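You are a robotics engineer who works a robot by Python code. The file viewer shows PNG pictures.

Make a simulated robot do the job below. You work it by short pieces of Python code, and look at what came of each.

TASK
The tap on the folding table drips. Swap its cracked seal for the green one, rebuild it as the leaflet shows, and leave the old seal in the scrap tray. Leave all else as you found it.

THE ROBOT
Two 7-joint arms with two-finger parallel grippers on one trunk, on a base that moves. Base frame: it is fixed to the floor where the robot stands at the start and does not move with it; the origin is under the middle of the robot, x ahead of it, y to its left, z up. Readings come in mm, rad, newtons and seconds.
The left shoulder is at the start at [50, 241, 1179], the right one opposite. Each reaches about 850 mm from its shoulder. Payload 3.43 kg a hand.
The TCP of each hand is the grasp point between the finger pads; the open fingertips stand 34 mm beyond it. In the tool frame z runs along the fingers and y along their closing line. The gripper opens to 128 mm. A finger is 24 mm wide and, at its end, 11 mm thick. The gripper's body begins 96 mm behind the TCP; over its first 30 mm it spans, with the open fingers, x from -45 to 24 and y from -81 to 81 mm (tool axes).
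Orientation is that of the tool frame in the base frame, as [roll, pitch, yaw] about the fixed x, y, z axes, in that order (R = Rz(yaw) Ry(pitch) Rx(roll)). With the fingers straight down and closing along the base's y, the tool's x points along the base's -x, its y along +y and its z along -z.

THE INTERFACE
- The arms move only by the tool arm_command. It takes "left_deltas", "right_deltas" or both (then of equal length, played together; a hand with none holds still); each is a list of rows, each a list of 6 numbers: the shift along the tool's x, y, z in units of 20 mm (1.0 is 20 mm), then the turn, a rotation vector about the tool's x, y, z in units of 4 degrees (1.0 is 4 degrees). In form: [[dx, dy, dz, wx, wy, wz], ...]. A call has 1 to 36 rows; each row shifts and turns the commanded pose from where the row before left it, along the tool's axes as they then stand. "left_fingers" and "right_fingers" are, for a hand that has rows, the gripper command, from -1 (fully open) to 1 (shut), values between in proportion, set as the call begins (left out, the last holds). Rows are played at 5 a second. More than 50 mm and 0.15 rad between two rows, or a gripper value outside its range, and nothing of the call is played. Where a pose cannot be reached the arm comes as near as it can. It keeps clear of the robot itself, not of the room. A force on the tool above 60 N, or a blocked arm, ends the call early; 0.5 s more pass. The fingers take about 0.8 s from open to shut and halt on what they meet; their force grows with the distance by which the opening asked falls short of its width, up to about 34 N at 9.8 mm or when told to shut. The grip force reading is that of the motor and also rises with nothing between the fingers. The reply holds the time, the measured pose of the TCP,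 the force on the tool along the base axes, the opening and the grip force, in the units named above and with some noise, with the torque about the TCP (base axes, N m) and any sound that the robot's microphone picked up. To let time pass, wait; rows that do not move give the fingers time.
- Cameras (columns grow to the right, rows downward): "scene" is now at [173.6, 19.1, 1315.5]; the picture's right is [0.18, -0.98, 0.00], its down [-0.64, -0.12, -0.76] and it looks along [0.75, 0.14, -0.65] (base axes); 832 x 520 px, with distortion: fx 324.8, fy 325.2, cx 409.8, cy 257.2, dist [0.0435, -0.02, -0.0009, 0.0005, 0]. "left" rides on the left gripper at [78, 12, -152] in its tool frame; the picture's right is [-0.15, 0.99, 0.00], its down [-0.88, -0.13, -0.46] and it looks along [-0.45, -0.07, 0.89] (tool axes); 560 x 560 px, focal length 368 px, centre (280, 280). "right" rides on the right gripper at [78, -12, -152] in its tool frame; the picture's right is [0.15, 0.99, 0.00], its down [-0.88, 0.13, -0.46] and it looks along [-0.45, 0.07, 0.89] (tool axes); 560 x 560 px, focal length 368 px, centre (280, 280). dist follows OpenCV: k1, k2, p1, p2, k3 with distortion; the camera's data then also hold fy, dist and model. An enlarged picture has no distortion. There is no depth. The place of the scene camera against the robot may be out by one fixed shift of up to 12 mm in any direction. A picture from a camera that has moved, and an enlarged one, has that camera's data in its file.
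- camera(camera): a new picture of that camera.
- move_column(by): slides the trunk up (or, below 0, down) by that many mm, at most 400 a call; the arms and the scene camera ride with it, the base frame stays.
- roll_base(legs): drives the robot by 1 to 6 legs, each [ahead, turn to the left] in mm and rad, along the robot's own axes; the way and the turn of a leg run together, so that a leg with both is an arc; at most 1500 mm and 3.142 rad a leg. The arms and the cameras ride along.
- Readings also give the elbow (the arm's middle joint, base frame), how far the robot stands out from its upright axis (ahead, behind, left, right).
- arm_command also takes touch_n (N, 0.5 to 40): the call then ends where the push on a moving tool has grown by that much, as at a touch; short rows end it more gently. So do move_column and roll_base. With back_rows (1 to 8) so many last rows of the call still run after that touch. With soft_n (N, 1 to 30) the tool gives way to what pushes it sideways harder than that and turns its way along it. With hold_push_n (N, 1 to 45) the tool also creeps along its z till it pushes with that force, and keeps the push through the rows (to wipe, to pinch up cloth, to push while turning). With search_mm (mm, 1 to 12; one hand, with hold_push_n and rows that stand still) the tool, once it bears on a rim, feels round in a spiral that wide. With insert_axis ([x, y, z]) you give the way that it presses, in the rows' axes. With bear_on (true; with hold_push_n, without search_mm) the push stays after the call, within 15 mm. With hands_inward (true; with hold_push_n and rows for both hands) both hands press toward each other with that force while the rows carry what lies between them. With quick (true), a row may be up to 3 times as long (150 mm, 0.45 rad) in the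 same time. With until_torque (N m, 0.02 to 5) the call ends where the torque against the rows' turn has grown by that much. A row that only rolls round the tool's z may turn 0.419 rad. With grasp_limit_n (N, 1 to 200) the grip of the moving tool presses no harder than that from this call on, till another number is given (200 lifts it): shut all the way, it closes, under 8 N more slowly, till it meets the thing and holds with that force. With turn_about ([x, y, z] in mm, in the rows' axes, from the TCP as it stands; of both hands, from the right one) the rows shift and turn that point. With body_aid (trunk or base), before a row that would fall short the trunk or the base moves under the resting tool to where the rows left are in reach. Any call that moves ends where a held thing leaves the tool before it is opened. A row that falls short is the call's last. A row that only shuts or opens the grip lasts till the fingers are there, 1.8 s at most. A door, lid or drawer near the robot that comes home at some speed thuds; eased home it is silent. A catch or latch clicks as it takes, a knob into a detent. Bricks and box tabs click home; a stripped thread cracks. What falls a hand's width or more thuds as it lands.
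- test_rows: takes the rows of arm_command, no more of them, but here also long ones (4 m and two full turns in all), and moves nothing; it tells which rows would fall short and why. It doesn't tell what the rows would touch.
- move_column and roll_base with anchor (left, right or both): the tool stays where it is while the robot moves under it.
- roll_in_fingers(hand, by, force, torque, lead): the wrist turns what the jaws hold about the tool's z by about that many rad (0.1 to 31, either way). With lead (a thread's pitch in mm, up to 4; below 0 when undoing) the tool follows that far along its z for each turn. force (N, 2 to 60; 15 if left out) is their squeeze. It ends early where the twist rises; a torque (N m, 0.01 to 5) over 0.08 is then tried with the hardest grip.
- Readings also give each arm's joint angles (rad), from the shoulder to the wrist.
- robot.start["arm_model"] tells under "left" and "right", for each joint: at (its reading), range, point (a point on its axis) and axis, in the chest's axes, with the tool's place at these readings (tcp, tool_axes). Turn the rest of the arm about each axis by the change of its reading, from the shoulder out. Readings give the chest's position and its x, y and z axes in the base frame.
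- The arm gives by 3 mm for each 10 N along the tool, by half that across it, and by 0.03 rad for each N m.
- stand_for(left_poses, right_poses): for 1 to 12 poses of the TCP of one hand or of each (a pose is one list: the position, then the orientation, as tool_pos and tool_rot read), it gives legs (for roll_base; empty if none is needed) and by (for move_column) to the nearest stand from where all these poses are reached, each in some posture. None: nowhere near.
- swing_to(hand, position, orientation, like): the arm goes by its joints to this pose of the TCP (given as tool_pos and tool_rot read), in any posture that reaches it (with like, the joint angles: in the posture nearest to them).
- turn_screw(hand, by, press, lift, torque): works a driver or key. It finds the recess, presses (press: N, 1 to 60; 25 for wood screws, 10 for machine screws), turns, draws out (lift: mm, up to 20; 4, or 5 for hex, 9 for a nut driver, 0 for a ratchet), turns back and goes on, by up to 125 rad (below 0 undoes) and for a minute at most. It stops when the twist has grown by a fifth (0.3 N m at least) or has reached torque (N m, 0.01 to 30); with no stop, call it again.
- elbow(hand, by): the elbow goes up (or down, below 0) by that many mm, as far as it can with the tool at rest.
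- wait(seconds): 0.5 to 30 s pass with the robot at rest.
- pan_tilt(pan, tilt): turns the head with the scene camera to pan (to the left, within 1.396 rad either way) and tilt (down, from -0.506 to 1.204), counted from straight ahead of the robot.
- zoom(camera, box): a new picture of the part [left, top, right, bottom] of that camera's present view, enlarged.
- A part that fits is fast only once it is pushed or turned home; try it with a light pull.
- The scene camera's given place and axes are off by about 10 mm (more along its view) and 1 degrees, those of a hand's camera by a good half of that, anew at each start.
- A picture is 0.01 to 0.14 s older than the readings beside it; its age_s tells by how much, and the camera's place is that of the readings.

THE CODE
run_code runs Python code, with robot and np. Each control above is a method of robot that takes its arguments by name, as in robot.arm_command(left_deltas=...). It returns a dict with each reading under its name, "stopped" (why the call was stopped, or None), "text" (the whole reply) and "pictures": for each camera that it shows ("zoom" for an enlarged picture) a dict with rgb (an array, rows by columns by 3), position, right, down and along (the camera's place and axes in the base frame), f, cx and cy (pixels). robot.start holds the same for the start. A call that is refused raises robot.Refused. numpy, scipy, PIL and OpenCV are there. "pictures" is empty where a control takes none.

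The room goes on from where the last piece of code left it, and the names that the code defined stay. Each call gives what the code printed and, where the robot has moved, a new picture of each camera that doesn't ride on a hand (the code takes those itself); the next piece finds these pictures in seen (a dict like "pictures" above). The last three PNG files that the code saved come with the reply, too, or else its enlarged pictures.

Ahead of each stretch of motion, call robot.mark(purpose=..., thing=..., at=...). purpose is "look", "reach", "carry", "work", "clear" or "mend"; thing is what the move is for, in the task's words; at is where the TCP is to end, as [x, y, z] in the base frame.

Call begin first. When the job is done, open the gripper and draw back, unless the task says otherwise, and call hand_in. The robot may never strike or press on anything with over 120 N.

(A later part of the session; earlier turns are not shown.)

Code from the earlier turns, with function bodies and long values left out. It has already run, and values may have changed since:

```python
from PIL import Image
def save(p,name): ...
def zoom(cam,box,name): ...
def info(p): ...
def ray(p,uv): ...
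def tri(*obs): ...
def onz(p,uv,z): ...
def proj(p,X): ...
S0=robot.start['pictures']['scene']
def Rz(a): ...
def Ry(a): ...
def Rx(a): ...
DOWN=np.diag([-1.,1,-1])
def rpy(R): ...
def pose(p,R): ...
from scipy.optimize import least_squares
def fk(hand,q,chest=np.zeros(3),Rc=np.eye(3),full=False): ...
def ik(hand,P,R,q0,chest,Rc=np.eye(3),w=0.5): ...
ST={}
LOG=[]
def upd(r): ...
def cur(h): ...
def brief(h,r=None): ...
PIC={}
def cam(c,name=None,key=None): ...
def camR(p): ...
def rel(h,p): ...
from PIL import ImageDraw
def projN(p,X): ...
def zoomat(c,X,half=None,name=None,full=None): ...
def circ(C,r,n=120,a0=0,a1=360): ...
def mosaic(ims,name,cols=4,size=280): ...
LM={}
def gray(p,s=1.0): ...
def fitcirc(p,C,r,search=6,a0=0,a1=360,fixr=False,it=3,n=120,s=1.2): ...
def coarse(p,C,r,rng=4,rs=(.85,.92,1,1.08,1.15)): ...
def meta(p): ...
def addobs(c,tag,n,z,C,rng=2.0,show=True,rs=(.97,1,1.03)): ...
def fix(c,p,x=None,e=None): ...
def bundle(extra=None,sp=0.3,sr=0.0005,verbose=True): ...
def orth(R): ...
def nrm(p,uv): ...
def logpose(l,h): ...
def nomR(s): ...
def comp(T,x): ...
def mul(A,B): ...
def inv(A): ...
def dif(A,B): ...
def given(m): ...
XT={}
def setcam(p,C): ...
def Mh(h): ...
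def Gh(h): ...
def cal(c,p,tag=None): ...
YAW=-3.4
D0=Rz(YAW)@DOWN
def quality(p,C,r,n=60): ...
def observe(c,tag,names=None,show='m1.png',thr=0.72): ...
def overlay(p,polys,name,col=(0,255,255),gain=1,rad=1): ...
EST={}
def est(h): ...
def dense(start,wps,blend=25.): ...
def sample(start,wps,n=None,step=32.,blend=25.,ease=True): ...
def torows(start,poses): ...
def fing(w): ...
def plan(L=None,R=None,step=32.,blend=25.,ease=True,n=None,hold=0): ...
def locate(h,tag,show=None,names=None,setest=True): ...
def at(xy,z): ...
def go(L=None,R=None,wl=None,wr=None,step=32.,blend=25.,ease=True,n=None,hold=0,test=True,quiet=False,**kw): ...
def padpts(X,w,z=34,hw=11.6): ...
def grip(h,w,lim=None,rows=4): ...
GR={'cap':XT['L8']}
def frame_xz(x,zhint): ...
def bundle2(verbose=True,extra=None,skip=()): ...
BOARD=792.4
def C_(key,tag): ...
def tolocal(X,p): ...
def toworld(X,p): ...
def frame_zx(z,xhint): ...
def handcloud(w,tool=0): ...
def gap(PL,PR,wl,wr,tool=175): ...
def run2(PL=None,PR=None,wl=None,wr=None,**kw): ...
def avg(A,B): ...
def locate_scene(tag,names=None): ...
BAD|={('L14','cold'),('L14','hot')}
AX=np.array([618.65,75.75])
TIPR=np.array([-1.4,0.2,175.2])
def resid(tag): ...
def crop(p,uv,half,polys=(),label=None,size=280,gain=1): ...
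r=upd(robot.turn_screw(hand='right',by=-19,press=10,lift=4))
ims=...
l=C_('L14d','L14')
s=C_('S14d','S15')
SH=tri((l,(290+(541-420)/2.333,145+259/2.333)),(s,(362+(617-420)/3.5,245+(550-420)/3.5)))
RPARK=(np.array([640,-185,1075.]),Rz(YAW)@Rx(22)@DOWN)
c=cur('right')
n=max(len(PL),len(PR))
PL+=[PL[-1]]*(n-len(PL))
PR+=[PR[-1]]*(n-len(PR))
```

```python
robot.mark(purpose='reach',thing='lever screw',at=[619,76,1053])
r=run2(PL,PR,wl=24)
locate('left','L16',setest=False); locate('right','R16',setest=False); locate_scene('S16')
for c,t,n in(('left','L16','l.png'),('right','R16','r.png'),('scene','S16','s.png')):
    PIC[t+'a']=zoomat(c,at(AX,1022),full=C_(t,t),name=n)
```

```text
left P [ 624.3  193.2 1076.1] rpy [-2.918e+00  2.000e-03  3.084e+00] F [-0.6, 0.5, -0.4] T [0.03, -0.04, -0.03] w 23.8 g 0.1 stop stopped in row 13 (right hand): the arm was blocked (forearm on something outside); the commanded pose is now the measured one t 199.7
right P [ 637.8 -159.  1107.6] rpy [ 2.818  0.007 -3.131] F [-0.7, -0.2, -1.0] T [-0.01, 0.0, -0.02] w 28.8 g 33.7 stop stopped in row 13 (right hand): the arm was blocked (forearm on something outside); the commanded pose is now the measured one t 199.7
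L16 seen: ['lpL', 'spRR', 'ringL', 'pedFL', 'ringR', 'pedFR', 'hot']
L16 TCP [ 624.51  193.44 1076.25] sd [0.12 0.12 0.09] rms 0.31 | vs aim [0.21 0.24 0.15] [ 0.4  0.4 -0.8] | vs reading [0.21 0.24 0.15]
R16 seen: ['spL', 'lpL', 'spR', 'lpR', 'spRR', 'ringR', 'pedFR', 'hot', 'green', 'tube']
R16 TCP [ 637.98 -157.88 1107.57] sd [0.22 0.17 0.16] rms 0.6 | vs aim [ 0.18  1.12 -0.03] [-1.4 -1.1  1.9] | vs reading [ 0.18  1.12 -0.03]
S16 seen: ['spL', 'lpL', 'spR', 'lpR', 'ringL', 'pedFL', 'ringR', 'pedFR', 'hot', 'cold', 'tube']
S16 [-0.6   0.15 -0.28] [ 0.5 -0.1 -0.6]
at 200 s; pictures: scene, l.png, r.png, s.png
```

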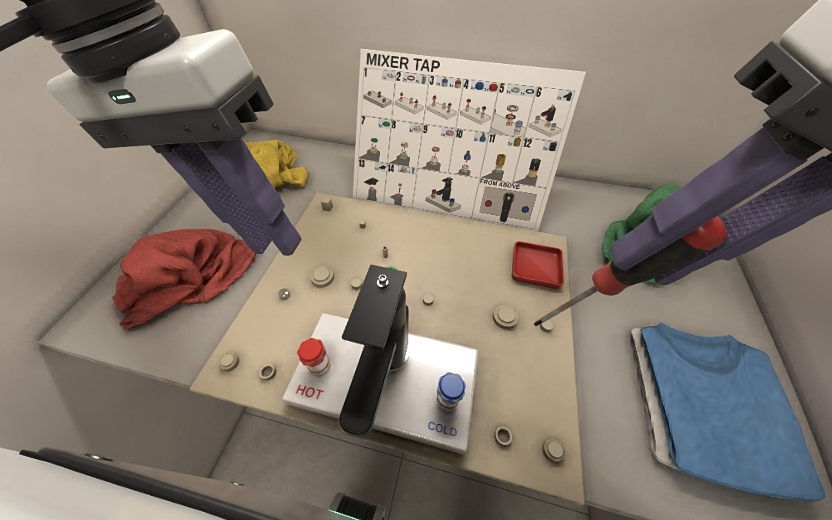

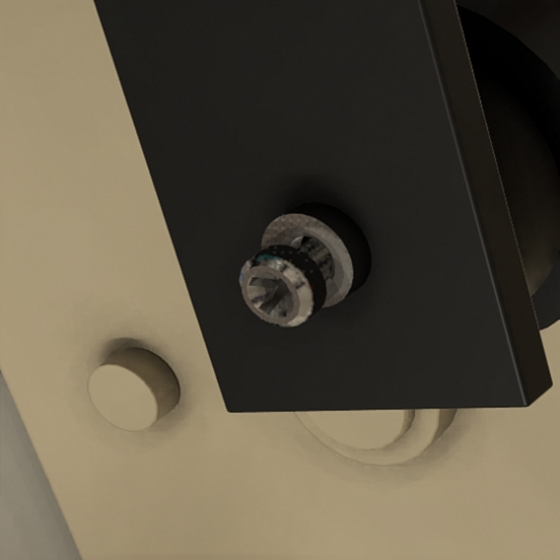

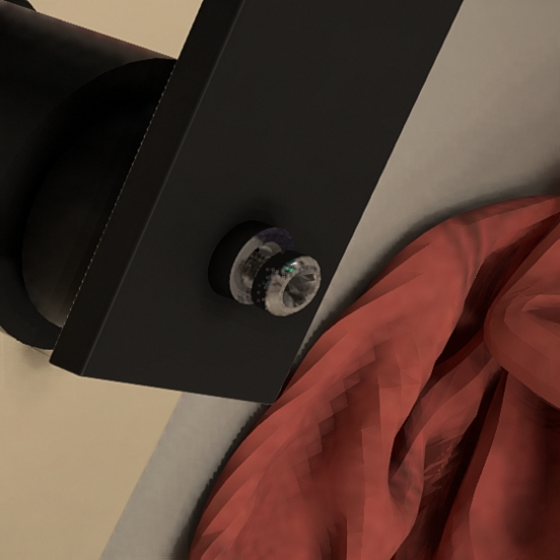

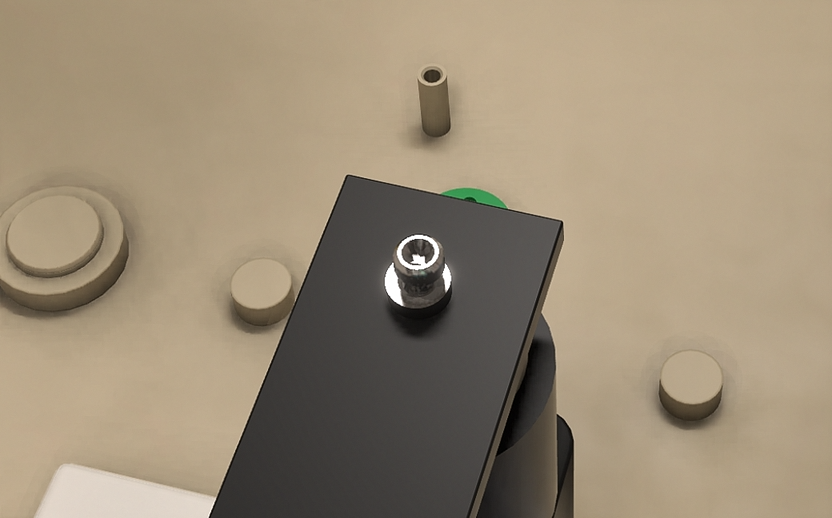

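```python
print(LOG[-1]['text'])
def chest(): return np.array(ST['chest position'],float),orth(np.array(ST['chest axes'],float).T)
print(chest())
ch,Rc=chest()
for h in('left','right'):
    P,R,pts=fk(h,np.array(ST[h+'_joint angles']),ch,Rc,full=True); print(h,P.round(0),[p.round(0).tolist() for p in pts])
S0c=C_('S3','S3'); S00=C_(S0,'S0')
print('right wall',onz(S00,(793,437),786),onz(S00,(662,203),786),onz(S0c,(712,195),786))
print('left wall',onz(S00,(152,299),786),onz(S0c,(38,344),786))
for i,l in enumerate(LOG): print(i,l['left_elbow'],l['right_elbow'],l['stands out'])
```

```text
clock: 199.7
left_tool_pos: [624.3, 193.2, 1076.1]
left_tool_rot: [-2.918, 0.002, 3.084]
left_contact_force: [-0.6, 0.5, -0.4]
left_ft_torque: [0.03, -0.04, -0.03]
left_gripper_width: 23.8
left_gripper_force: 0.1
left_joint angles: [1.667, 1.141, -1.206, 2.215, 1.979, -1.698, 1.159]
left_elbow: [504.8, 498.6, 1203.0]
right_tool_pos: [637.8, -159.0, 1107.6]
right_tool_rot: [2.818, 0.007, -3.131]
right_contact_force: [-0.7, -0.2, -1.0]
right_ft_torque: [-0.01, 0.0, -0.02]
right_gripper_width: 28.8
right_gripper_force: 33.7
right_joint angles: [1.986, 0.904, -1.548, 2.037, -1.04, 1.47, -2.037]
right_elbow: [491.6, -488.9, 1265.8]
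left joints allow a turn about the tool's z of: [4.189, -1.92]
right joints allow a turn about the tool's z of: [5.585, -1.047]
the right forearm leant on something, up to 29 N
trunk travel left (down, up): [-353.0, 48.0]
robot x, y, heading: [280.3, -3.3, -0.061]
stands out: [415.0, 280.0, 582.0, 531.0]
chest position: [280.5, -1.8, 1181.4]
chest axes: [[0.9982, -0.0605, 0.0003], [0.0605, 0.9982, -0.0007], [-0.0002, 0.0007, 1.0]]
head pan, tilt: [0.25, 0.901]
stops so far: 1
stopped in row 13 (right hand): the arm was blocked (forearm on something outside); the commanded pose is now the measured one
(array([ 280.5,   -1.8, 1181.4]), array([[ 9.98168282e-01,  6.04981679e-02, -2.28547225e-04],
       [-6.04979927e-02,  9.98168068e-01,  7.08422182e-04],
       [ 2.70986786e-04, -6.93297904e-04,  9.99999723e-01]]))
left [ 625.  193. 1076.] [[341.0, 172.0, 1181.0], [345.0, 236.0, 1181.0], [389.0, 318.0, 1185.0], [506.0, 501.0, 1202.0], [556.0, 425.0, 1239.0], [627.0, 246.0, 1306.0], [626.0, 233.0, 1252.0]]
right [ 638. -158. 1106.] [[320.0, -181.0, 1182.0], [316.0, -245.0, 1182.0], [364.0, -322.0, 1205.0], [491.0, -488.0, 1266.0], [549.0, -413.0, 1292.0], [637.0, -233.0, 1330.0], [637.0, -215.0, 1278.0]]
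right wall [ 468.7 -515.1  786. ] [1160.5 -580.   786. ] [1143.7 -568.3  786. ]
left wall [540.1 648.5 786. ] [542.2 649.8 786. ]
0 [165.1, 469.2, 1356.5] [323.6, -377.6, 1234.0] [468.0, 280.0, 543.0, 447.0]
1 [282.1, 439.9, 1237.5] [322.1, -377.9, 1234.8] [468.0, 280.0, 506.0, 447.0]
2 [526.9, 437.3, 1237.0] [562.0, -384.4, 1232.1] [469.0, 280.0, 506.0, 447.0]
3 [528.9, 438.5, 1237.4] [563.1, -382.4, 1237.5] [468.0, 280.0, 506.0, 447.0]
4 [528.9, 438.5, 1237.4] [563.1, -382.4, 1237.5] [468.0, 280.0, 506.0, 447.0]
5 [528.9, 438.5, 1237.4] [563.1, -382.4, 1237.5] [468.0, 280.0, 506.0, 447.0]
6 [587.3, 421.6, 1238.3] [581.3, -399.2, 1232.5] [468.0, 280.0, 506.0, 447.0]
7 [613.6, 370.0, 1259.7] [581.3, -399.2, 1232.5] [468.0, 280.0, 454.0, 447.0]
8 [614.3, 378.7, 1245.9] [581.3, -399.2, 1232.5] [468.0, 280.0, 459.0, 447.0]
9 [613.3, 375.8, 1245.7] [581.3, -399.2, 1232.5] [468.0, 280.0, 458.0, 447.0]
10 [615.2, 372.8, 1250.4] [581.3, -399.2, 1232.5] [468.0, 280.0, 455.0, 447.0]
11 [501.5, 501.7, 1148.4] [580.4, -401.7, 1236.0] [468.0, 280.0, 580.0, 447.0]
12 [502.3, 501.2, 1144.8] [580.4, -401.7, 1236.0] [468.0, 280.0, 579.0, 447.0]
13 [499.6, 500.8, 1145.3] [580.4, -401.7, 1236.0] [468.0, 280.0, 580.0, 447.0]
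14 [652.5, 259.6, 1146.2] [580.5, -402.4, 1234.2] [695.0, 280.0, 346.0, 448.0]
15 [647.3, 233.0, 1119.3] [580.5, -402.4, 1234.2] [699.0, 280.0, 319.0, 448.0]
16 [649.1, 237.9, 1115.9] [580.5, -402.4, 1234.2] [699.0, 280.0, 319.0, 448.0]
17 [588.1, 425.6, 1142.0] [558.4, -441.6, 1167.0] [547.0, 280.0, 516.0, 494.0]
18 [591.8, 423.8, 1140.5] [573.8, -412.5, 1142.3] [547.0, 280.0, 515.0, 462.0]
19 [586.7, 423.7, 1142.0] [573.7, -411.9, 1143.1] [547.0, 280.0, 515.0, 462.0]
20 [588.4, 424.5, 1141.5] [572.0, -415.1, 1142.8] [548.0, 280.0, 516.0, 462.0]
21 [431.0, 533.3, 1190.7] [563.5, -208.5, 1370.8] [380.0, 280.0, 609.0, 297.0]
22 [431.0, 533.3, 1190.7] [563.9, -212.2, 1363.5] [380.0, 280.0, 609.0, 296.0]
23 [431.0, 533.3, 1190.7] [593.5, -190.1, 1310.2] [397.0, 280.0, 609.0, 299.0]
24 [429.3, 536.5, 1190.1] [581.4, -200.6, 1338.0] [399.0, 280.0, 609.0, 298.0]
25 [429.3, 536.5, 1190.1] [579.2, -204.7, 1340.6] [394.0, 280.0, 609.0, 298.0]
26 [504.8, 498.6, 1203.0] [491.6, -488.9, 1265.8] [415.0, 280.0, 582.0, 531.0]
at 200 s; pictures: none, as the robot has not moved
```

```python
def elbow_out(h,X):
    ch,Rc=chest(); s=1 if h=='left' else -1
    sh=ch+Rc@np.array([50,241*s,0]); w=X[0]-236*X[1][:,2]; d=np.linalg.norm(w-sh); u=(w-sh)/d
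    a=(310.6**2-300.7**2+d*d)/(2*d); r=np.sqrt(max(310.6**2-a*a,0)); c=sh+u*a
    n=Rc[:,1]*s; m=n-u*(n@u); e=c+r*m/np.linalg.norm(m)
    wall=(650-.05*(e[0]-540)) if s>0 else (-538-.05*(e[0]-490))
    return float(s*(wall-e[1])-52)
def wallcheck(h,P):
    g=min(elbow_out(h,X) for X in P); return round(g)
print('now',wallcheck('right',[cur('right')]))
RPARK=(np.array([668,-140,1107.]),Rz(YAW)@Rx(12)@DOWN)
EST['right']=avg(XT['R16'],cur('right')); EST['left']=XT['L16']
l=C_('L16a','L16'); r_=C_('R16a','R16'); s=C_('S16a','S16')
SH=tri((l,(270.5,295)),(r_,(301,287)),(s,(418,251))); print('head',SH); print('boss',tri((l,(307,260)),(r_,(264,267)),(s,(418,283))))
print('plate',tri((l,(229,411)),(r_,(80,376)),(s,(563,221))),tri((l,(526,405)),(r_,(276,402)),(s,(347,175))))
PL=sample(est('left'),[(at(SH[0][:2]+[0,30],1092),Rz(YAW)@Rx(-3)@DOWN),(at(SH[0],1072),D0)],blend=30)
PR=sample(est('right'),[RPARK],n=5); PR+=[PR[-1]]*(len(PL)-len(PR))
print(gap(PL,PR,24,29),[wallcheck('right',[p]) for p in PR],wallcheck('left',PL))
robot.mark(purpose='mend',thing='right arm, off the wall',at=[668,-140,1107])
r=run2(PL,PR); print(r['text'][-520:]); print(ST['right_elbow'])
```

```text
now -2
head (array([ 618.6,   76. , 1025.1]), [0.1, 0.2, 0.3])
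boss (array([ 617.6,   76.3, 1017.4]), [0.0, 0.4, 0.3])
plate (array([ 637.2,   54.1, 1014.3]), [0.2, 0.1, 0.1]) (array([ 639.8,   95.4, 1014.6]), [0.0, 0.1, 0.1])
[214, 179, 143, 106, 72, 52, 46] [3, 12, 22, 33, 38, 38, 38] 101
left P [ 618.8   74.9 1072.5] rpy [-3.14  -0.007  3.087] F [-0.6, -0.1, 0.1] T [0.0, 0.0, 0.01] w 23.8 g 0.1 stop None t 201.6
right P [ 668.5 -141.8 1105.2] rpy [ 2.929e+00 -3.000e-03  3.085e+00] F [0.1, -0.8, -1.2] T [0.02, 0.01, 0.02] w 28.8 g 34.2 stop None t 201.6
, 1.524, -1.943]
right_elbow: [526.5, -452.2, 1286.7]
left joints allow a turn about the tool's z of: [4.538, -2.269]
right joints allow a turn about the tool's z of: [5.411, -1.047]
the right forearm leant on something, up to 5 N
trunk travel left (down, up): [-353.0, 48.0]
robot x, y, heading: [280.4, -3.2, -0.061]
stands out: [441.0, 280.0, 454.0, 493.0]
chest position: [281.8, -2.3, 1181.7]
chest axes: [[0.9982, -0.0603, 0.0], [0.0603, 0.9982, 0.0], [0.0, 0.0, 1.0]]
head pan, tilt: [0.25, 0.901]
stops so far: 1
[526.5, -452.2, 1286.7]
at 202 s; pictures: scene
```

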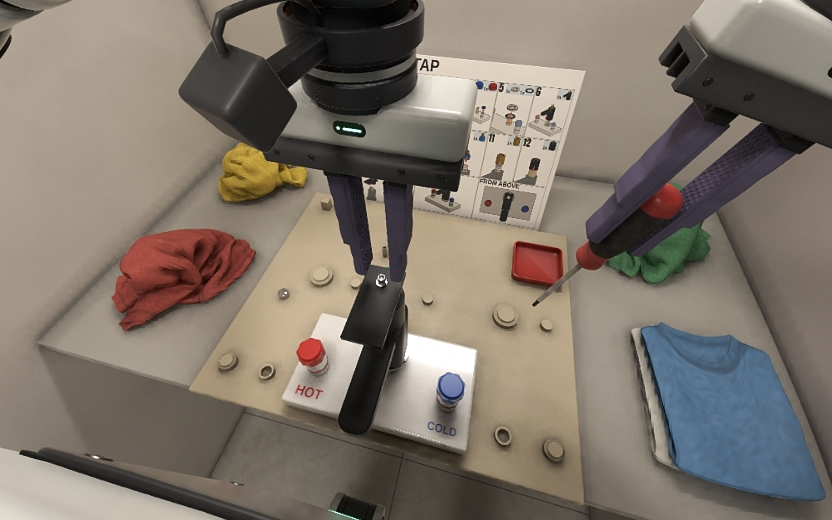

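```python
def settle(h,tag,k=0.6):
    X=locate(h,tag,setest=False); E_=est(h); d=dif(E_,X); EST[h]=comp(E_,np.r_[k*d[:3],0.5*d[3:]]); return X
settle('left','L17')
robot.mark(purpose='reach',thing='lever screw',at=[618.6,76,1053.6])
go(L=[(at(SH[0],1053.7),D0)],step=10)
X=locate('left','L18',setest=False)
z=PIC['L18a']=zoom('left',[226,212,318,304],'l.png')
zoomat('scene',at(AX,1022),name='s.png',full=C_('S16','S16'));
```

```text
L17 seen: ['spL', 'lpL', 'lpR', 'spRR', 'ringL', 'pedFL', 'ringR', 'pedFR', 'cold', 'tube']
L17 TCP [ 618.64   75.13 1072.54] sd [0.11 0.1  0.05] rms 0.22 | vs aim [ 0.04 -0.87  0.54] [-2.6  5.8  4.3] | vs reading [-0.16  0.23  0.04]
left P [ 618.4   77.  1053.3] rpy [-3.141e+00  2.000e-03  3.082e+00] F [0.3, 0.0, -0.2] T [0.03, -0.02, 0.0] w 23.8 g 0.0 stop None t 202.7
L18 seen: ['spL', 'lpL', 'lpR', 'spRR', 'ringL', 'pedFL', 'ringR', 'pedFR', 'hot', 'tube']
L18 TCP [ 618.7    75.91 1052.96] sd [0.08 0.08 0.04] rms 0.11 | vs aim [ 0.1  -0.09 -0.74] [-1.5 -2.6 -3.8] | vs reading [ 0.3  -1.09 -0.34]
at 203 s; pictures: scene, l.png, s.png
```

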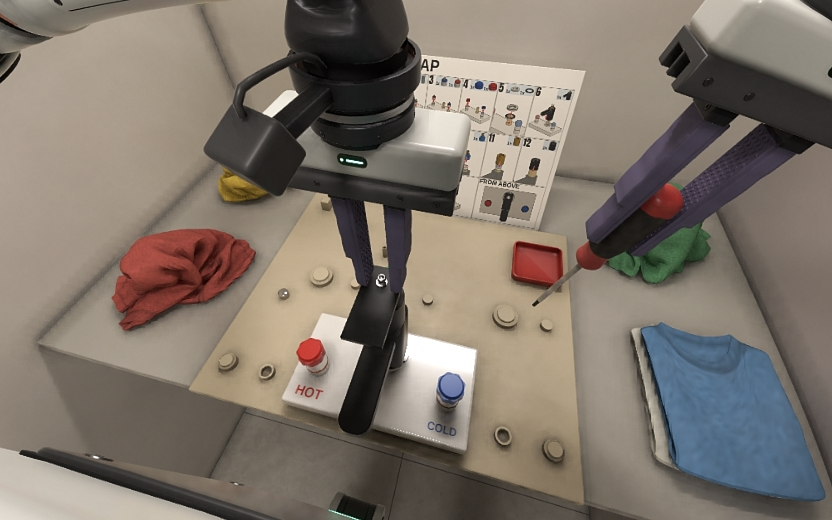

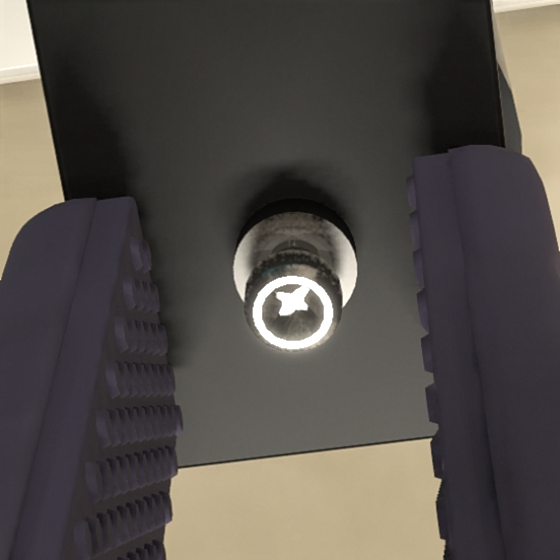

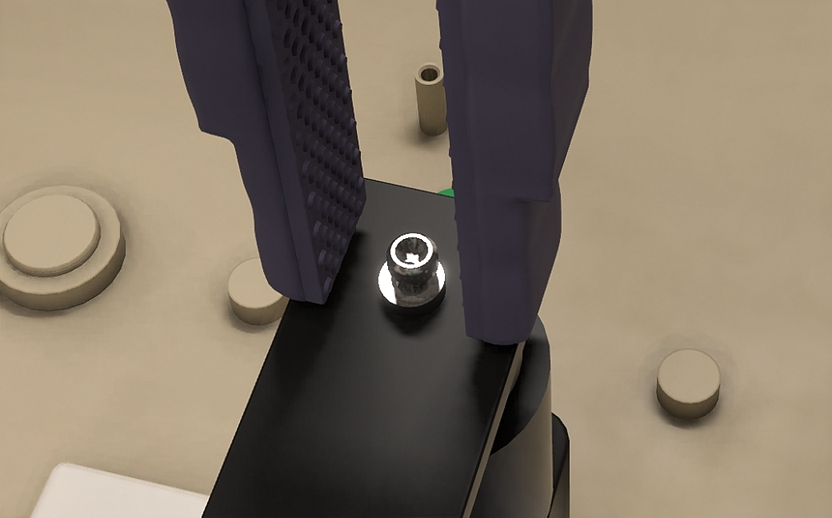

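```python
grip('left',0,rows=1)
locate('left','L19',setest=False); GR['screw']=XT['L19']
robot.mark(purpose='work',thing='lever screw',at=[618.6,76,1078])
r=go(L=[(at(SH[0],1078),D0)],n=8,ease=False,touch_n=5)
settle('left','L20'); locate('right','R20',setest=False); locate_scene('S20')
for c,t,n in(('left','L20','l.png'),('right','R20','r.png'),('scene','S20','s.png')):
    PIC[t+'a']=zoomat(c,at(AX,1032),full=C_(t,t),name=n)
```

```text
left P [ 618.5   77.  1053.3] rpy [-3.141e+00  2.000e-03  3.082e+00] F [-0.2, 0.0, -0.1] T [-0.02, 0.0, 0.02] w 7.8 g 34.3 stop None t 203.5
L19 seen: ['spL', 'lpL', 'lpR', 'spRR', 'ringL', 'pedFL', 'ringR', 'pedFR', 'hot', 'cold', 'green', 'tube']
L19 TCP [ 618.85   75.96 1052.93] sd [0.07 0.07 0.04] rms 0.18 | vs aim [ 0.25 -0.04 -0.77] [-1.9 -1.2 -2.3] | vs reading [ 0.35 -1.04 -0.37]
left P [ 618.    75.9 1077.6] rpy [-3.141e+00  2.000e-03  3.082e+00] F [0.3, -0.4, -1.2] T [-0.02, -0.01, 0.03] w 7.7 g 34.1 stop None t 205.5
L20 seen: ['spL', 'lpL', 'lpR', 'spRR', 'ringL', 'pedFL', 'ringR', 'pedFR', 'hot', 'cold', 'green', 'tube']
L20 TCP [ 618.37   76.49 1077.21] sd [0.08 0.1  0.04] rms 0.24 | vs aim [-0.23  0.49 -0.79] [-2.3 -1.6 -2.3] | vs reading [ 0.37  0.59 -0.39]
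R20 seen: ['spL', 'lpL', 'spR', 'lpR', 'spRR', 'ringR', 'pedFR', 'green', 'tube']
R20 TCP [ 668.36 -141.74 1104.82] sd [0.26 0.15 0.13] rms 0.17 | vs aim [ 0.36 -1.74 -2.18] [3.7 2.7 1.7] | vs reading [-0.14  0.06 -0.38]
S20 seen: ['spL', 'lpL', 'spR', 'lpR', 'spRR', 'ringL', 'pedFL', 'ringR', 'pedFR', 'cold']
S20 [ 0.19  0.16 -0.34] [ 0.5 -0.3  0.1]
at 206 s; pictures: scene, l.png, r.png, s.png
```

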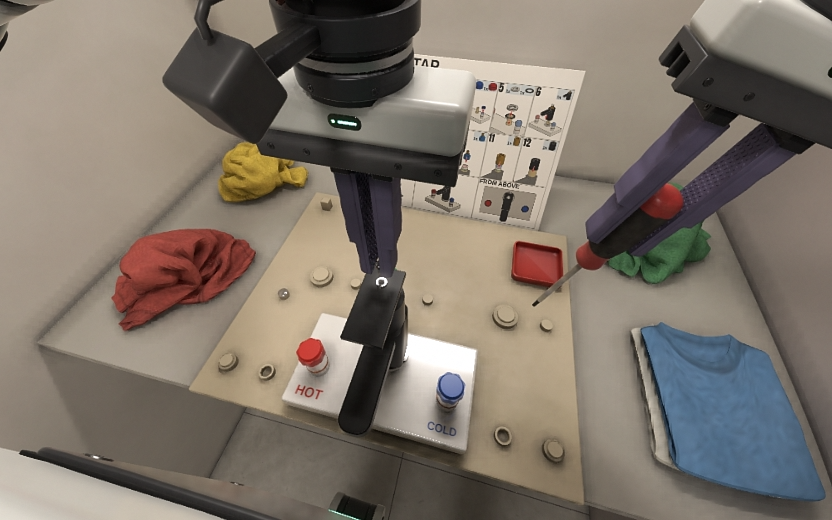

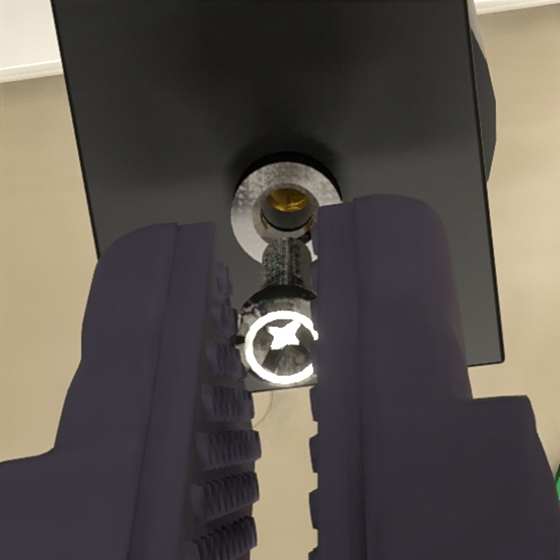

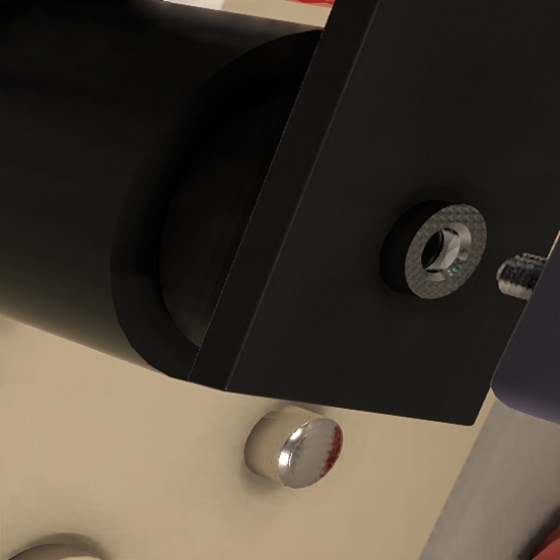

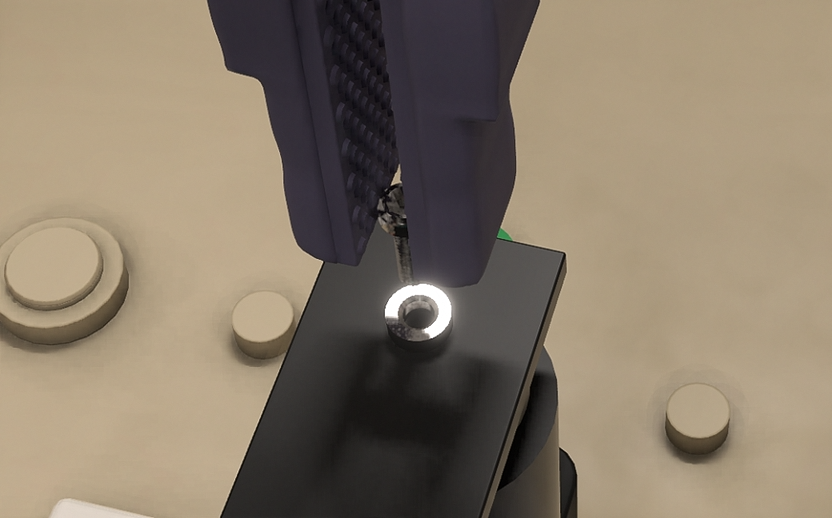

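```python
l=C_('L20a','L20'); r_=C_('R20a','R20'); s=C_('S20a','S20'); X=XT['L20']
tp=tri((l,(287,254)),(r_,(505,274)),(s,(407,277))); print(tp,tolocal(X,tp[0]).round(2))
print('head in tool',tolocal(X,onz(l,(283,347),X[0][2]-27.85)).round(2))
print('hole',tri((l,(288,213)),(r_,(446,251)),(s,(418,314))))
print(LM['tube'])
T=LM['tube']
robot.mark(purpose='carry',thing='lever screw',at=[float(T[0]),float(T[1]),851])
W=[(at(AX,1092),D0),(at([770,125],1080),D0),(at(T,960),D0),(at(T,880),D0)]
P=sample(est('left'),W,blend=[10,70,40],step=36); print(gap(P,[est('right')]*len(P),8,29),wallcheck('left',P))
```

```text
(array([ 618.4,   76.9, 1026.6]), [0.7, 0.4, 0.9]) [ 0.08  0.53 50.61]
head in tool [ 0.61 -0.16 27.81]
hole (array([ 617.6,   76.4, 1017.2]), [0.2, 0.2, 0.1])
[822.70698075 133.9934748  818.71452675]
[43, 47, 53, 64, 76, 88, 99, 116, 133, 151, 172, 180, 181, 183, 184] 212
at 206 s; pictures: none, as the robot has not moved
```

```python
SCR=np.array([0.2,0.3,51.0]); Tt=T[:2]-(D0@SCR)[:2]
W=[(at(AX,1092),D0),(at([770,125],1080),D0),(at(Tt,960),D0),(at(Tt,877),D0)]
go(L=W,blend=[10,70,40],step=36)
X=settle('left','L21'); locate_scene('S21'); locate('right','R21',setest=False)
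print('tip est',toworld(X,SCR).round(2))
for c,t,n in(('left','L21','l.png'),('right','R21','r.png'),('scene','S21','s.png')):
    PIC[t+'a']=zoomat(c,at(T,828),full=C_(t,t),name=n)
```

```text
left P [822.  133.2 875.4] rpy [-3.14e+00  2.00e-03  3.08e+00] F [0.4, -0.2, -1.1] T [0.03, -0.02, -0.01] w 7.7 g 34.2 stop None t 209.0
L21 seen: ['spL', 'lpL', 'spR', 'green']
L21 TCP [823.16 133.72 876.26] sd [0.08 0.08 0.1 ] rms 0.45 | vs aim [ 0.27  0.04 -0.74] [-1.6 -2.1 -3. ] | vs reading [1.16 0.52 0.86]
S21 seen: ['spL', 'lpL', 'spR', 'lpR', 'spRR', 'ringL', 'pedFL', 'ringR', 'pedFR', 'hot', 'cold']
S21 [-0.23  0.35 -0.36] [0.8 0.3 0. ]
R21 seen: ['spL', 'lpL', 'spR', 'lpR', 'spRR', 'ringR', 'pedFR', 'green', 'tube']
R21 TCP [ 668.39 -141.69 1104.87] sd [0.26 0.15 0.13] rms 0.21 | vs aim [ 0.39 -1.69 -2.13] [3.8 2.7 1.5] | vs reading [-0.21  0.11 -0.33]
tip est [823.09 133.95 825.26]
at 209 s; pictures: scene, l.png, r.png, s.png
```

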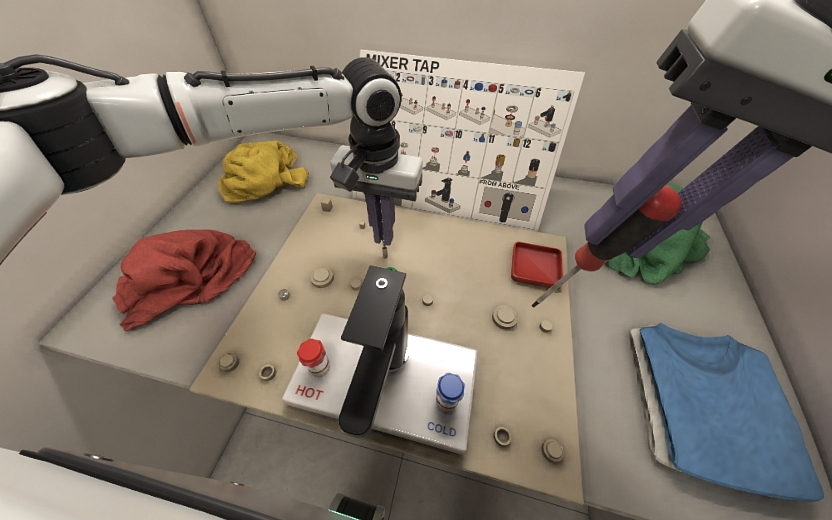

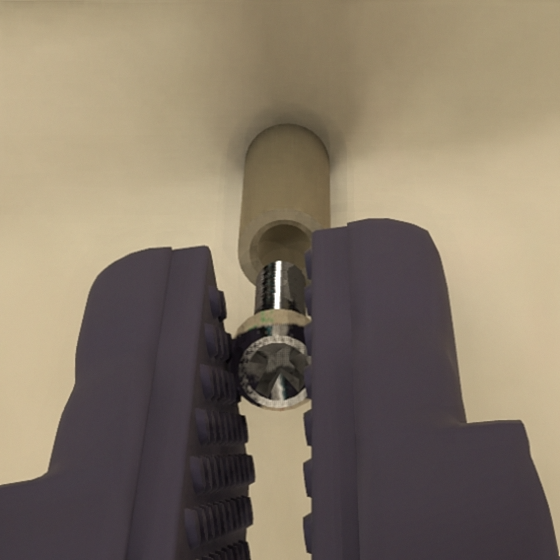

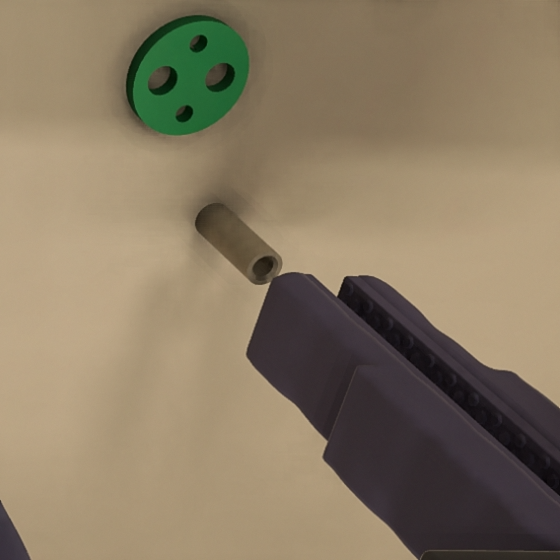

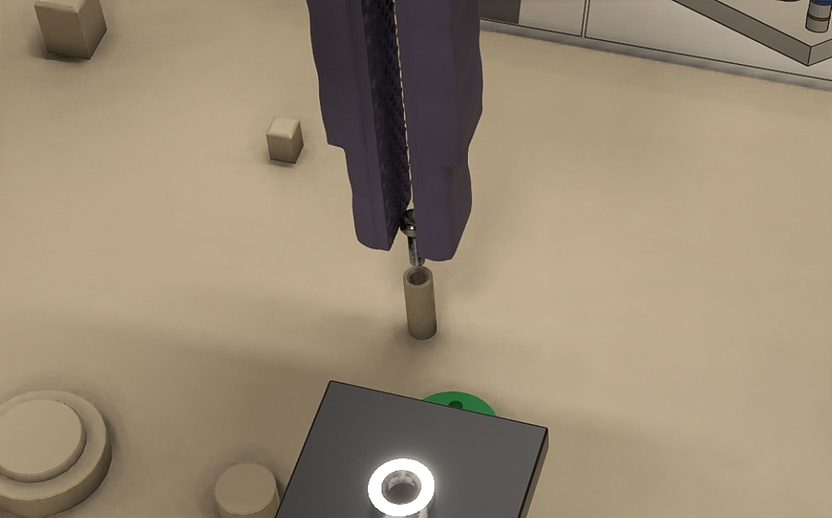

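```python
r=go(L=[(at(Tt,854),D0)],n=8,ease=False,touch_n=2.5)
X=locate('left','L22',setest=False)
zoomat('left',at(T,822),full=C_('L22','L22'),name='l.png'); zoomat('scene',at(T,822),full=C_('S21','S21'),name='s.png');
```

```text
left P [822.8 134.  853.1] rpy [-3.139e+00  3.000e-03  3.081e+00] F [-0.5, -0.4, -0.4] T [0.0, 0.03, -0.01] w 7.7 g 33.8 stop None t 210.9
L22 seen: ['spL', 'lpL', 'green']
L22 TCP [823.22 133.96 855.01] sd [0.08 0.07 0.12] rms 0.69 | vs aim [0.33 0.28 1.01] [-1.9 -1.1 -3.2] | vs reading [ 0.42 -0.04  1.91]
at 211 s; pictures: scene, l.png, s.png
```

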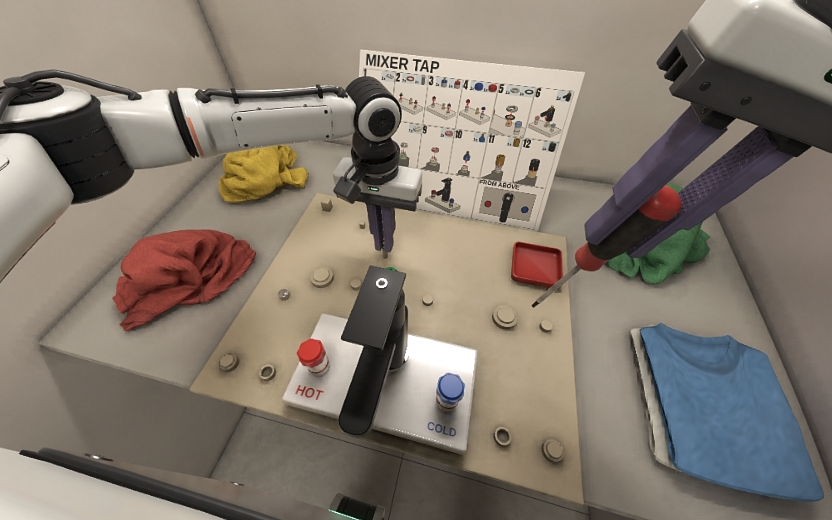

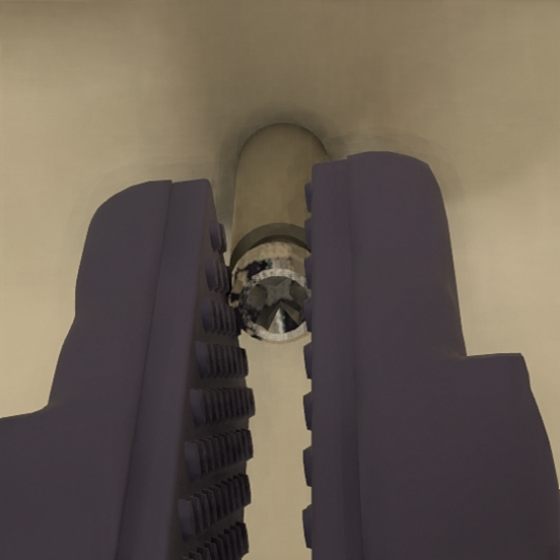

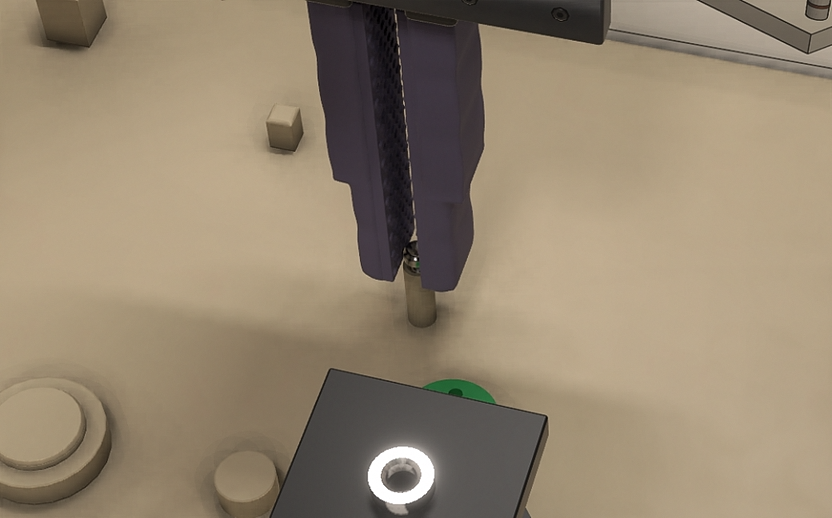

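```python
BAD|={('L22','green'),('L21','green')}
locate_scene('S22')
sp=PIC['S22p']=zoomat('scene',[891,199,800],full=C_('S22','S22'))
ims=[]
PEG=np.array([891.3,199.6,805.8])
def square(C,a,yaw=YAW,n=6):
    c=np.array([[1,1],[1,-1],[-1,-1],[-1,1],[1,1]])*a/2; pts=np.concatenate([np.linspace(c[i],c[i+1],n,endpoint=False) for i in range(4)])
    return np.array(C)+np.c_[pts,np.zeros(len(pts))]@Rz(yaw).T
for key,t,h in(('S22p','S22',32),('L3d','L3',30),('L2d','L2',30),('R11d','R11',40),('L9','L9',20)):
    p=C_(key,t); ims.append(crop(p,projN(p,PEG-[0,0,5])[0],h,[projN(p,square(PEG,8,n=3)),projN(p,square(at(PEG,BOARD),8,n=1))],key,size=330,gain=1.3))
mosaic(ims,'m1.png',3,330)
ims=[]
for key,t in(('R20a','R20'),('L16a','L16'),('S16a','S16'),('L3c','L3')):
    p=C_(key,t); ims.append(overlay(p,[circ(at(AX,990),22,60),circ(at(AX,991),14,40)],'tmp.png',gain=3).resize((560,560)))
mosaic(ims,'m2.png',2,560)
```

```text
S22 seen: ['spL', 'lpL', 'spR', 'lpR', 'spRR', 'ringL', 'pedFL', 'ringR', 'pedFR', 'cold']
S22 [-0.04  0.24 -0.27] [0.6 0.  0.1]
at 211 s; pictures: m1.png, tmp.png, m2.png
```

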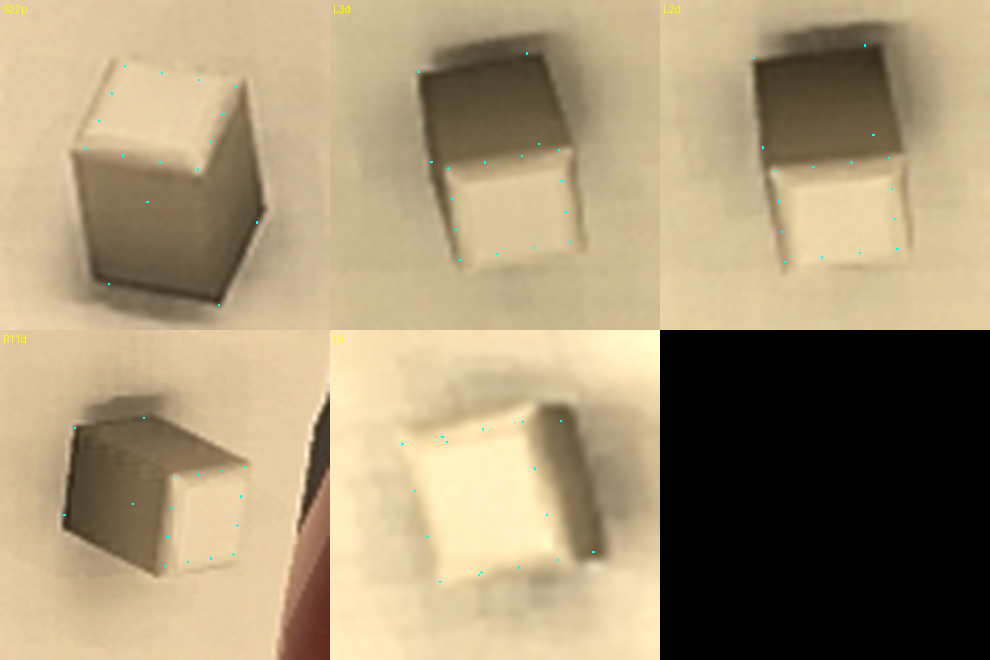

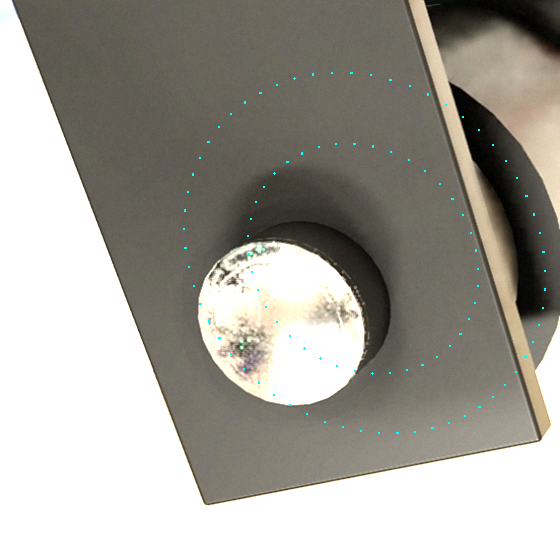

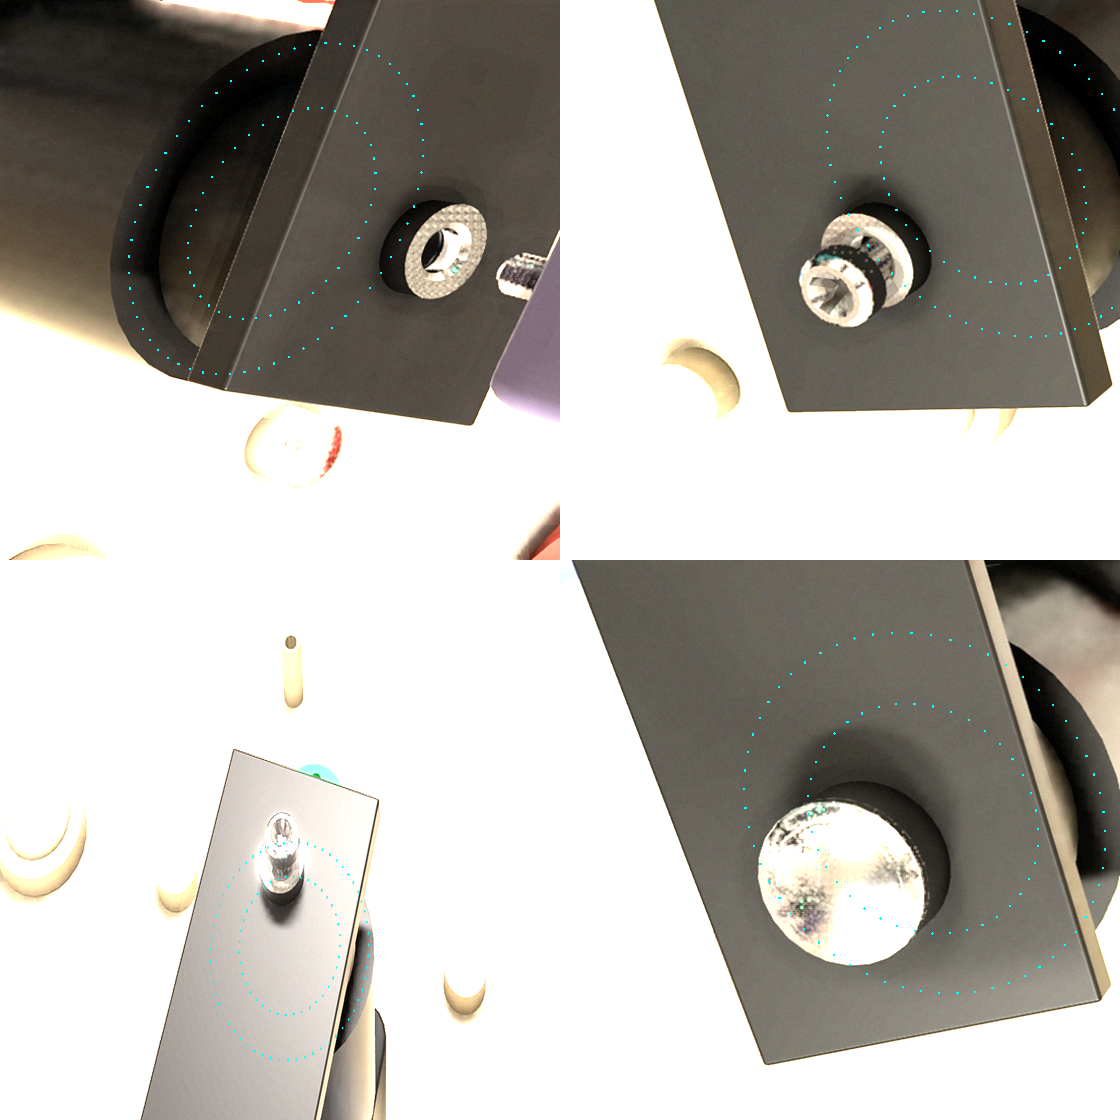

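```python
PEG=np.array([891.7,200.0,805.8])
robot.mark(purpose='clear',thing='lever screw',at=[823,134,900])
grip('left',22,rows=1)
PIC['L22b']=zoomat('left',at(T,822),full=C_('L22','L22'),name='l2.png')
robot.mark(purpose='reach',thing='lever',at=[617,76,1035])
W=[(at(Tt,960),D0),(at([760,120],1085),D0),(at(AX+[0,0.5],1085),D0),(at(AX+[-1,.5],1068),D0)]
go(L=W,blend=[40,70,12],step=36,wl=58)
X=settle('left','L23'); locate_scene('S23')
PIC['L23a']=zoom('left',[190,110,370,290],'l.png'); PIC['S23a']=zoom('scene',[300,240,470,346],'s.png')
```

```text
left P [823.4 134.1 853.9] rpy [-3.139e+00  3.000e-03  3.078e+00] F [-1.0, 0.4, -0.7] T [-0.02, 0.0, -0.01] w 21.6 g 0.0 stop None t 211.7
left P [ 618.8   76.2 1068.8] rpy [-3.141e+00  3.000e-03  3.078e+00] F [0.5, 0.7, 0.7] T [0.0, 0.02, 0.0] w 58.0 g 0.0 stop None t 215.4
L23 seen: ['spL', 'lpL', 'lpR', 'spRR', 'ringL', 'pedFL', 'ringR', 'pedFR', 'cold']
L23 TCP [ 618.5    76.12 1068.23] sd [0.1  0.09 0.05] rms 0.18 | vs aim [ 0.85 -0.13  0.23] [-0.5 -1.7 -2.8] | vs reading [-0.3  -0.08 -0.57]
S23 seen: ['spL', 'lpL', 'spR', 'lpR', 'spRR', 'ringL', 'pedFL', 'ringR', 'pedFR', 'cold']
S23 [-0.16  0.15 -0.23] [ 0.6  0.1 -0.1]
at 215 s; pictures: scene, l2.png, l.png, s.png
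```

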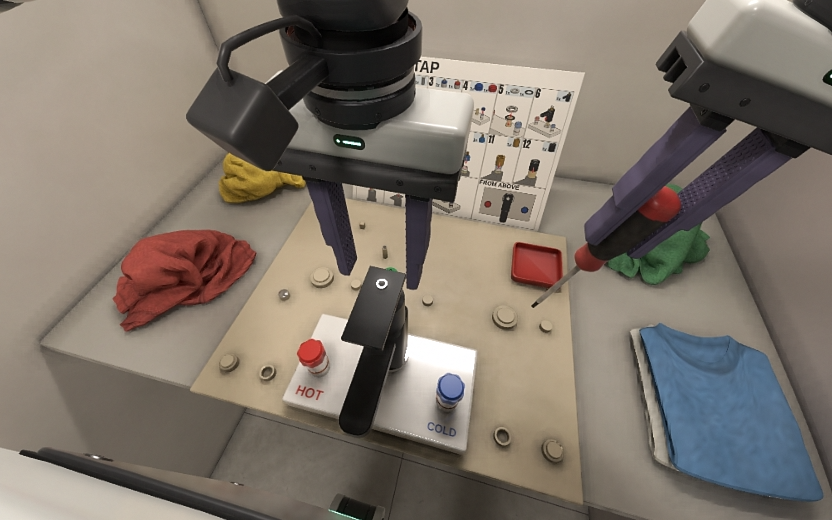

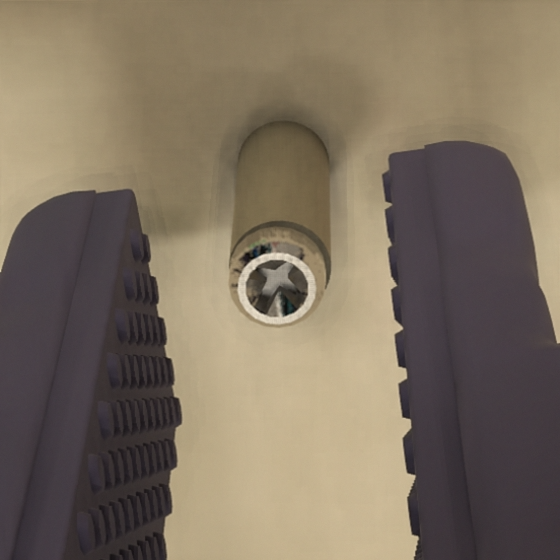

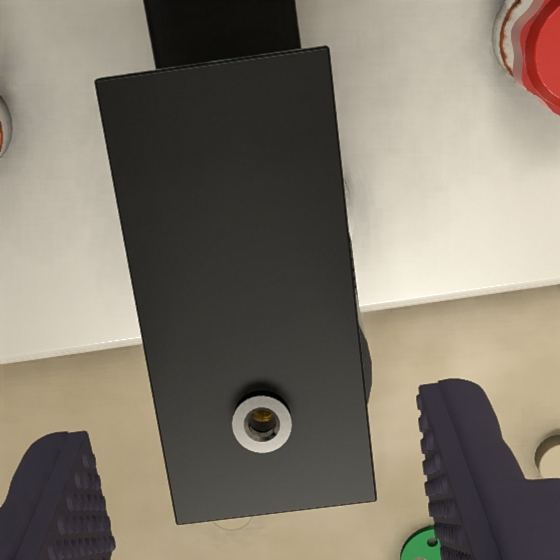

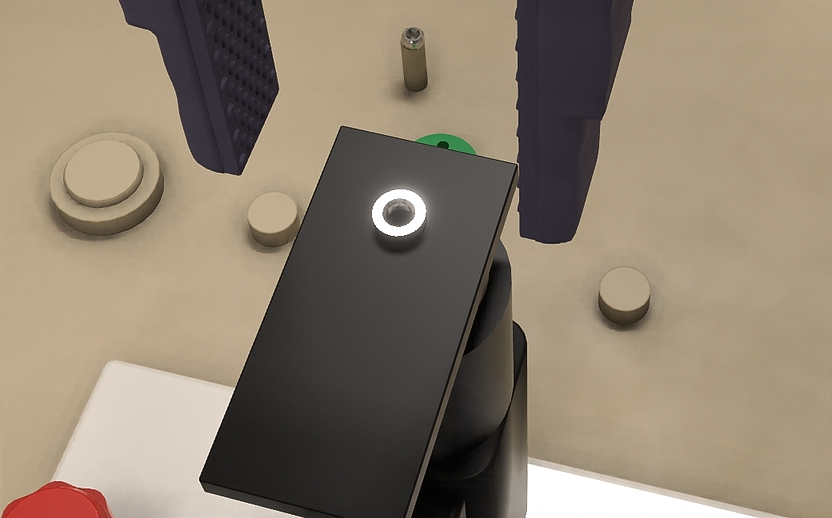

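```python
# lever model: origin on the hub axis at the plate's top; x toward the rear
LEV={'BL':[20.7,20.7,0],'BR':[20.7,-20.7,0],'FL':[-65.3,20.7,0],'FR':[-65.3,-20.7,0],'boss':[0,0,4.0]}
def fitpose(model,obs,X0,prior=None):
    def f(x):
        X=comp(X0,x); r=[projN(p,toworld(X,model[n]))[0]-uv for p,n,uv in obs]
        r.append(x/(prior if prior is not None else np.r_[[20]*3,[.3]*3])); return np.concatenate(r)
    s=least_squares(f,np.zeros(6),x_scale=np.r_[[1]*3,[.02]*3]); X=comp(X0,s.x)
    print('pose',X[0].round(2),np.degrees(rpy(X[1])).round(2),'rms',np.sqrt(np.mean(s.fun[:-6]**2)).round(2)); return X
a=C_('L23a','L23'); s=C_('S23a','S23'); r_=C_('R20a','R20')
LV=fitpose(LEV,[(a,'FR',(95.5,82)),(a,'FL',(329,48)),(a,'BR',(176,524)),(a,'BL',(376,501)),(a,'boss',(262,424)),(s,'BL',(341,126)),(s,'BR',(517,163)),(s,'FL',(200,479)),(s,'boss',(399,213)),(r_,'BR',(226,390)),(r_,'BL',(474,426)),(r_,'boss',(446,251))],(at(AX,1013.3),Rz(YAW)))
a=C_('L3c','L3'); s=C_('S3d','S3'); a2=C_('L2b','L2'); b=C_('S2a','S2'); r14=C_('R14a','R14')
LV0=fitpose(LEV,[(a,'BL',(537,440)),(a,'BR',(205,504)),(s,'BL',(271,343)),(s,'BR',(450,379)),(a2,'FR',(10,98)),(a2,'FL',(251,60)),(a2,'BL',(377,526)),(b,'FL',(243,438)),(b,'FR',(398,477)),(r14,'boss',(280,259)),(r14,'BR',(137,356)),(r14,'BL',(383,394))],(at(AX,1013.3),Rz(YAW)))
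```

```text
pose [ 617.86   76.22 1013.42] [-0.31 -3.55 -4.3 ] rms 1.04
pose [ 618.09   76.02 1013.26] [-0.58 -0.49 -3.65] rms 2.04
at 215 s; pictures: none, as the robot has not moved
```

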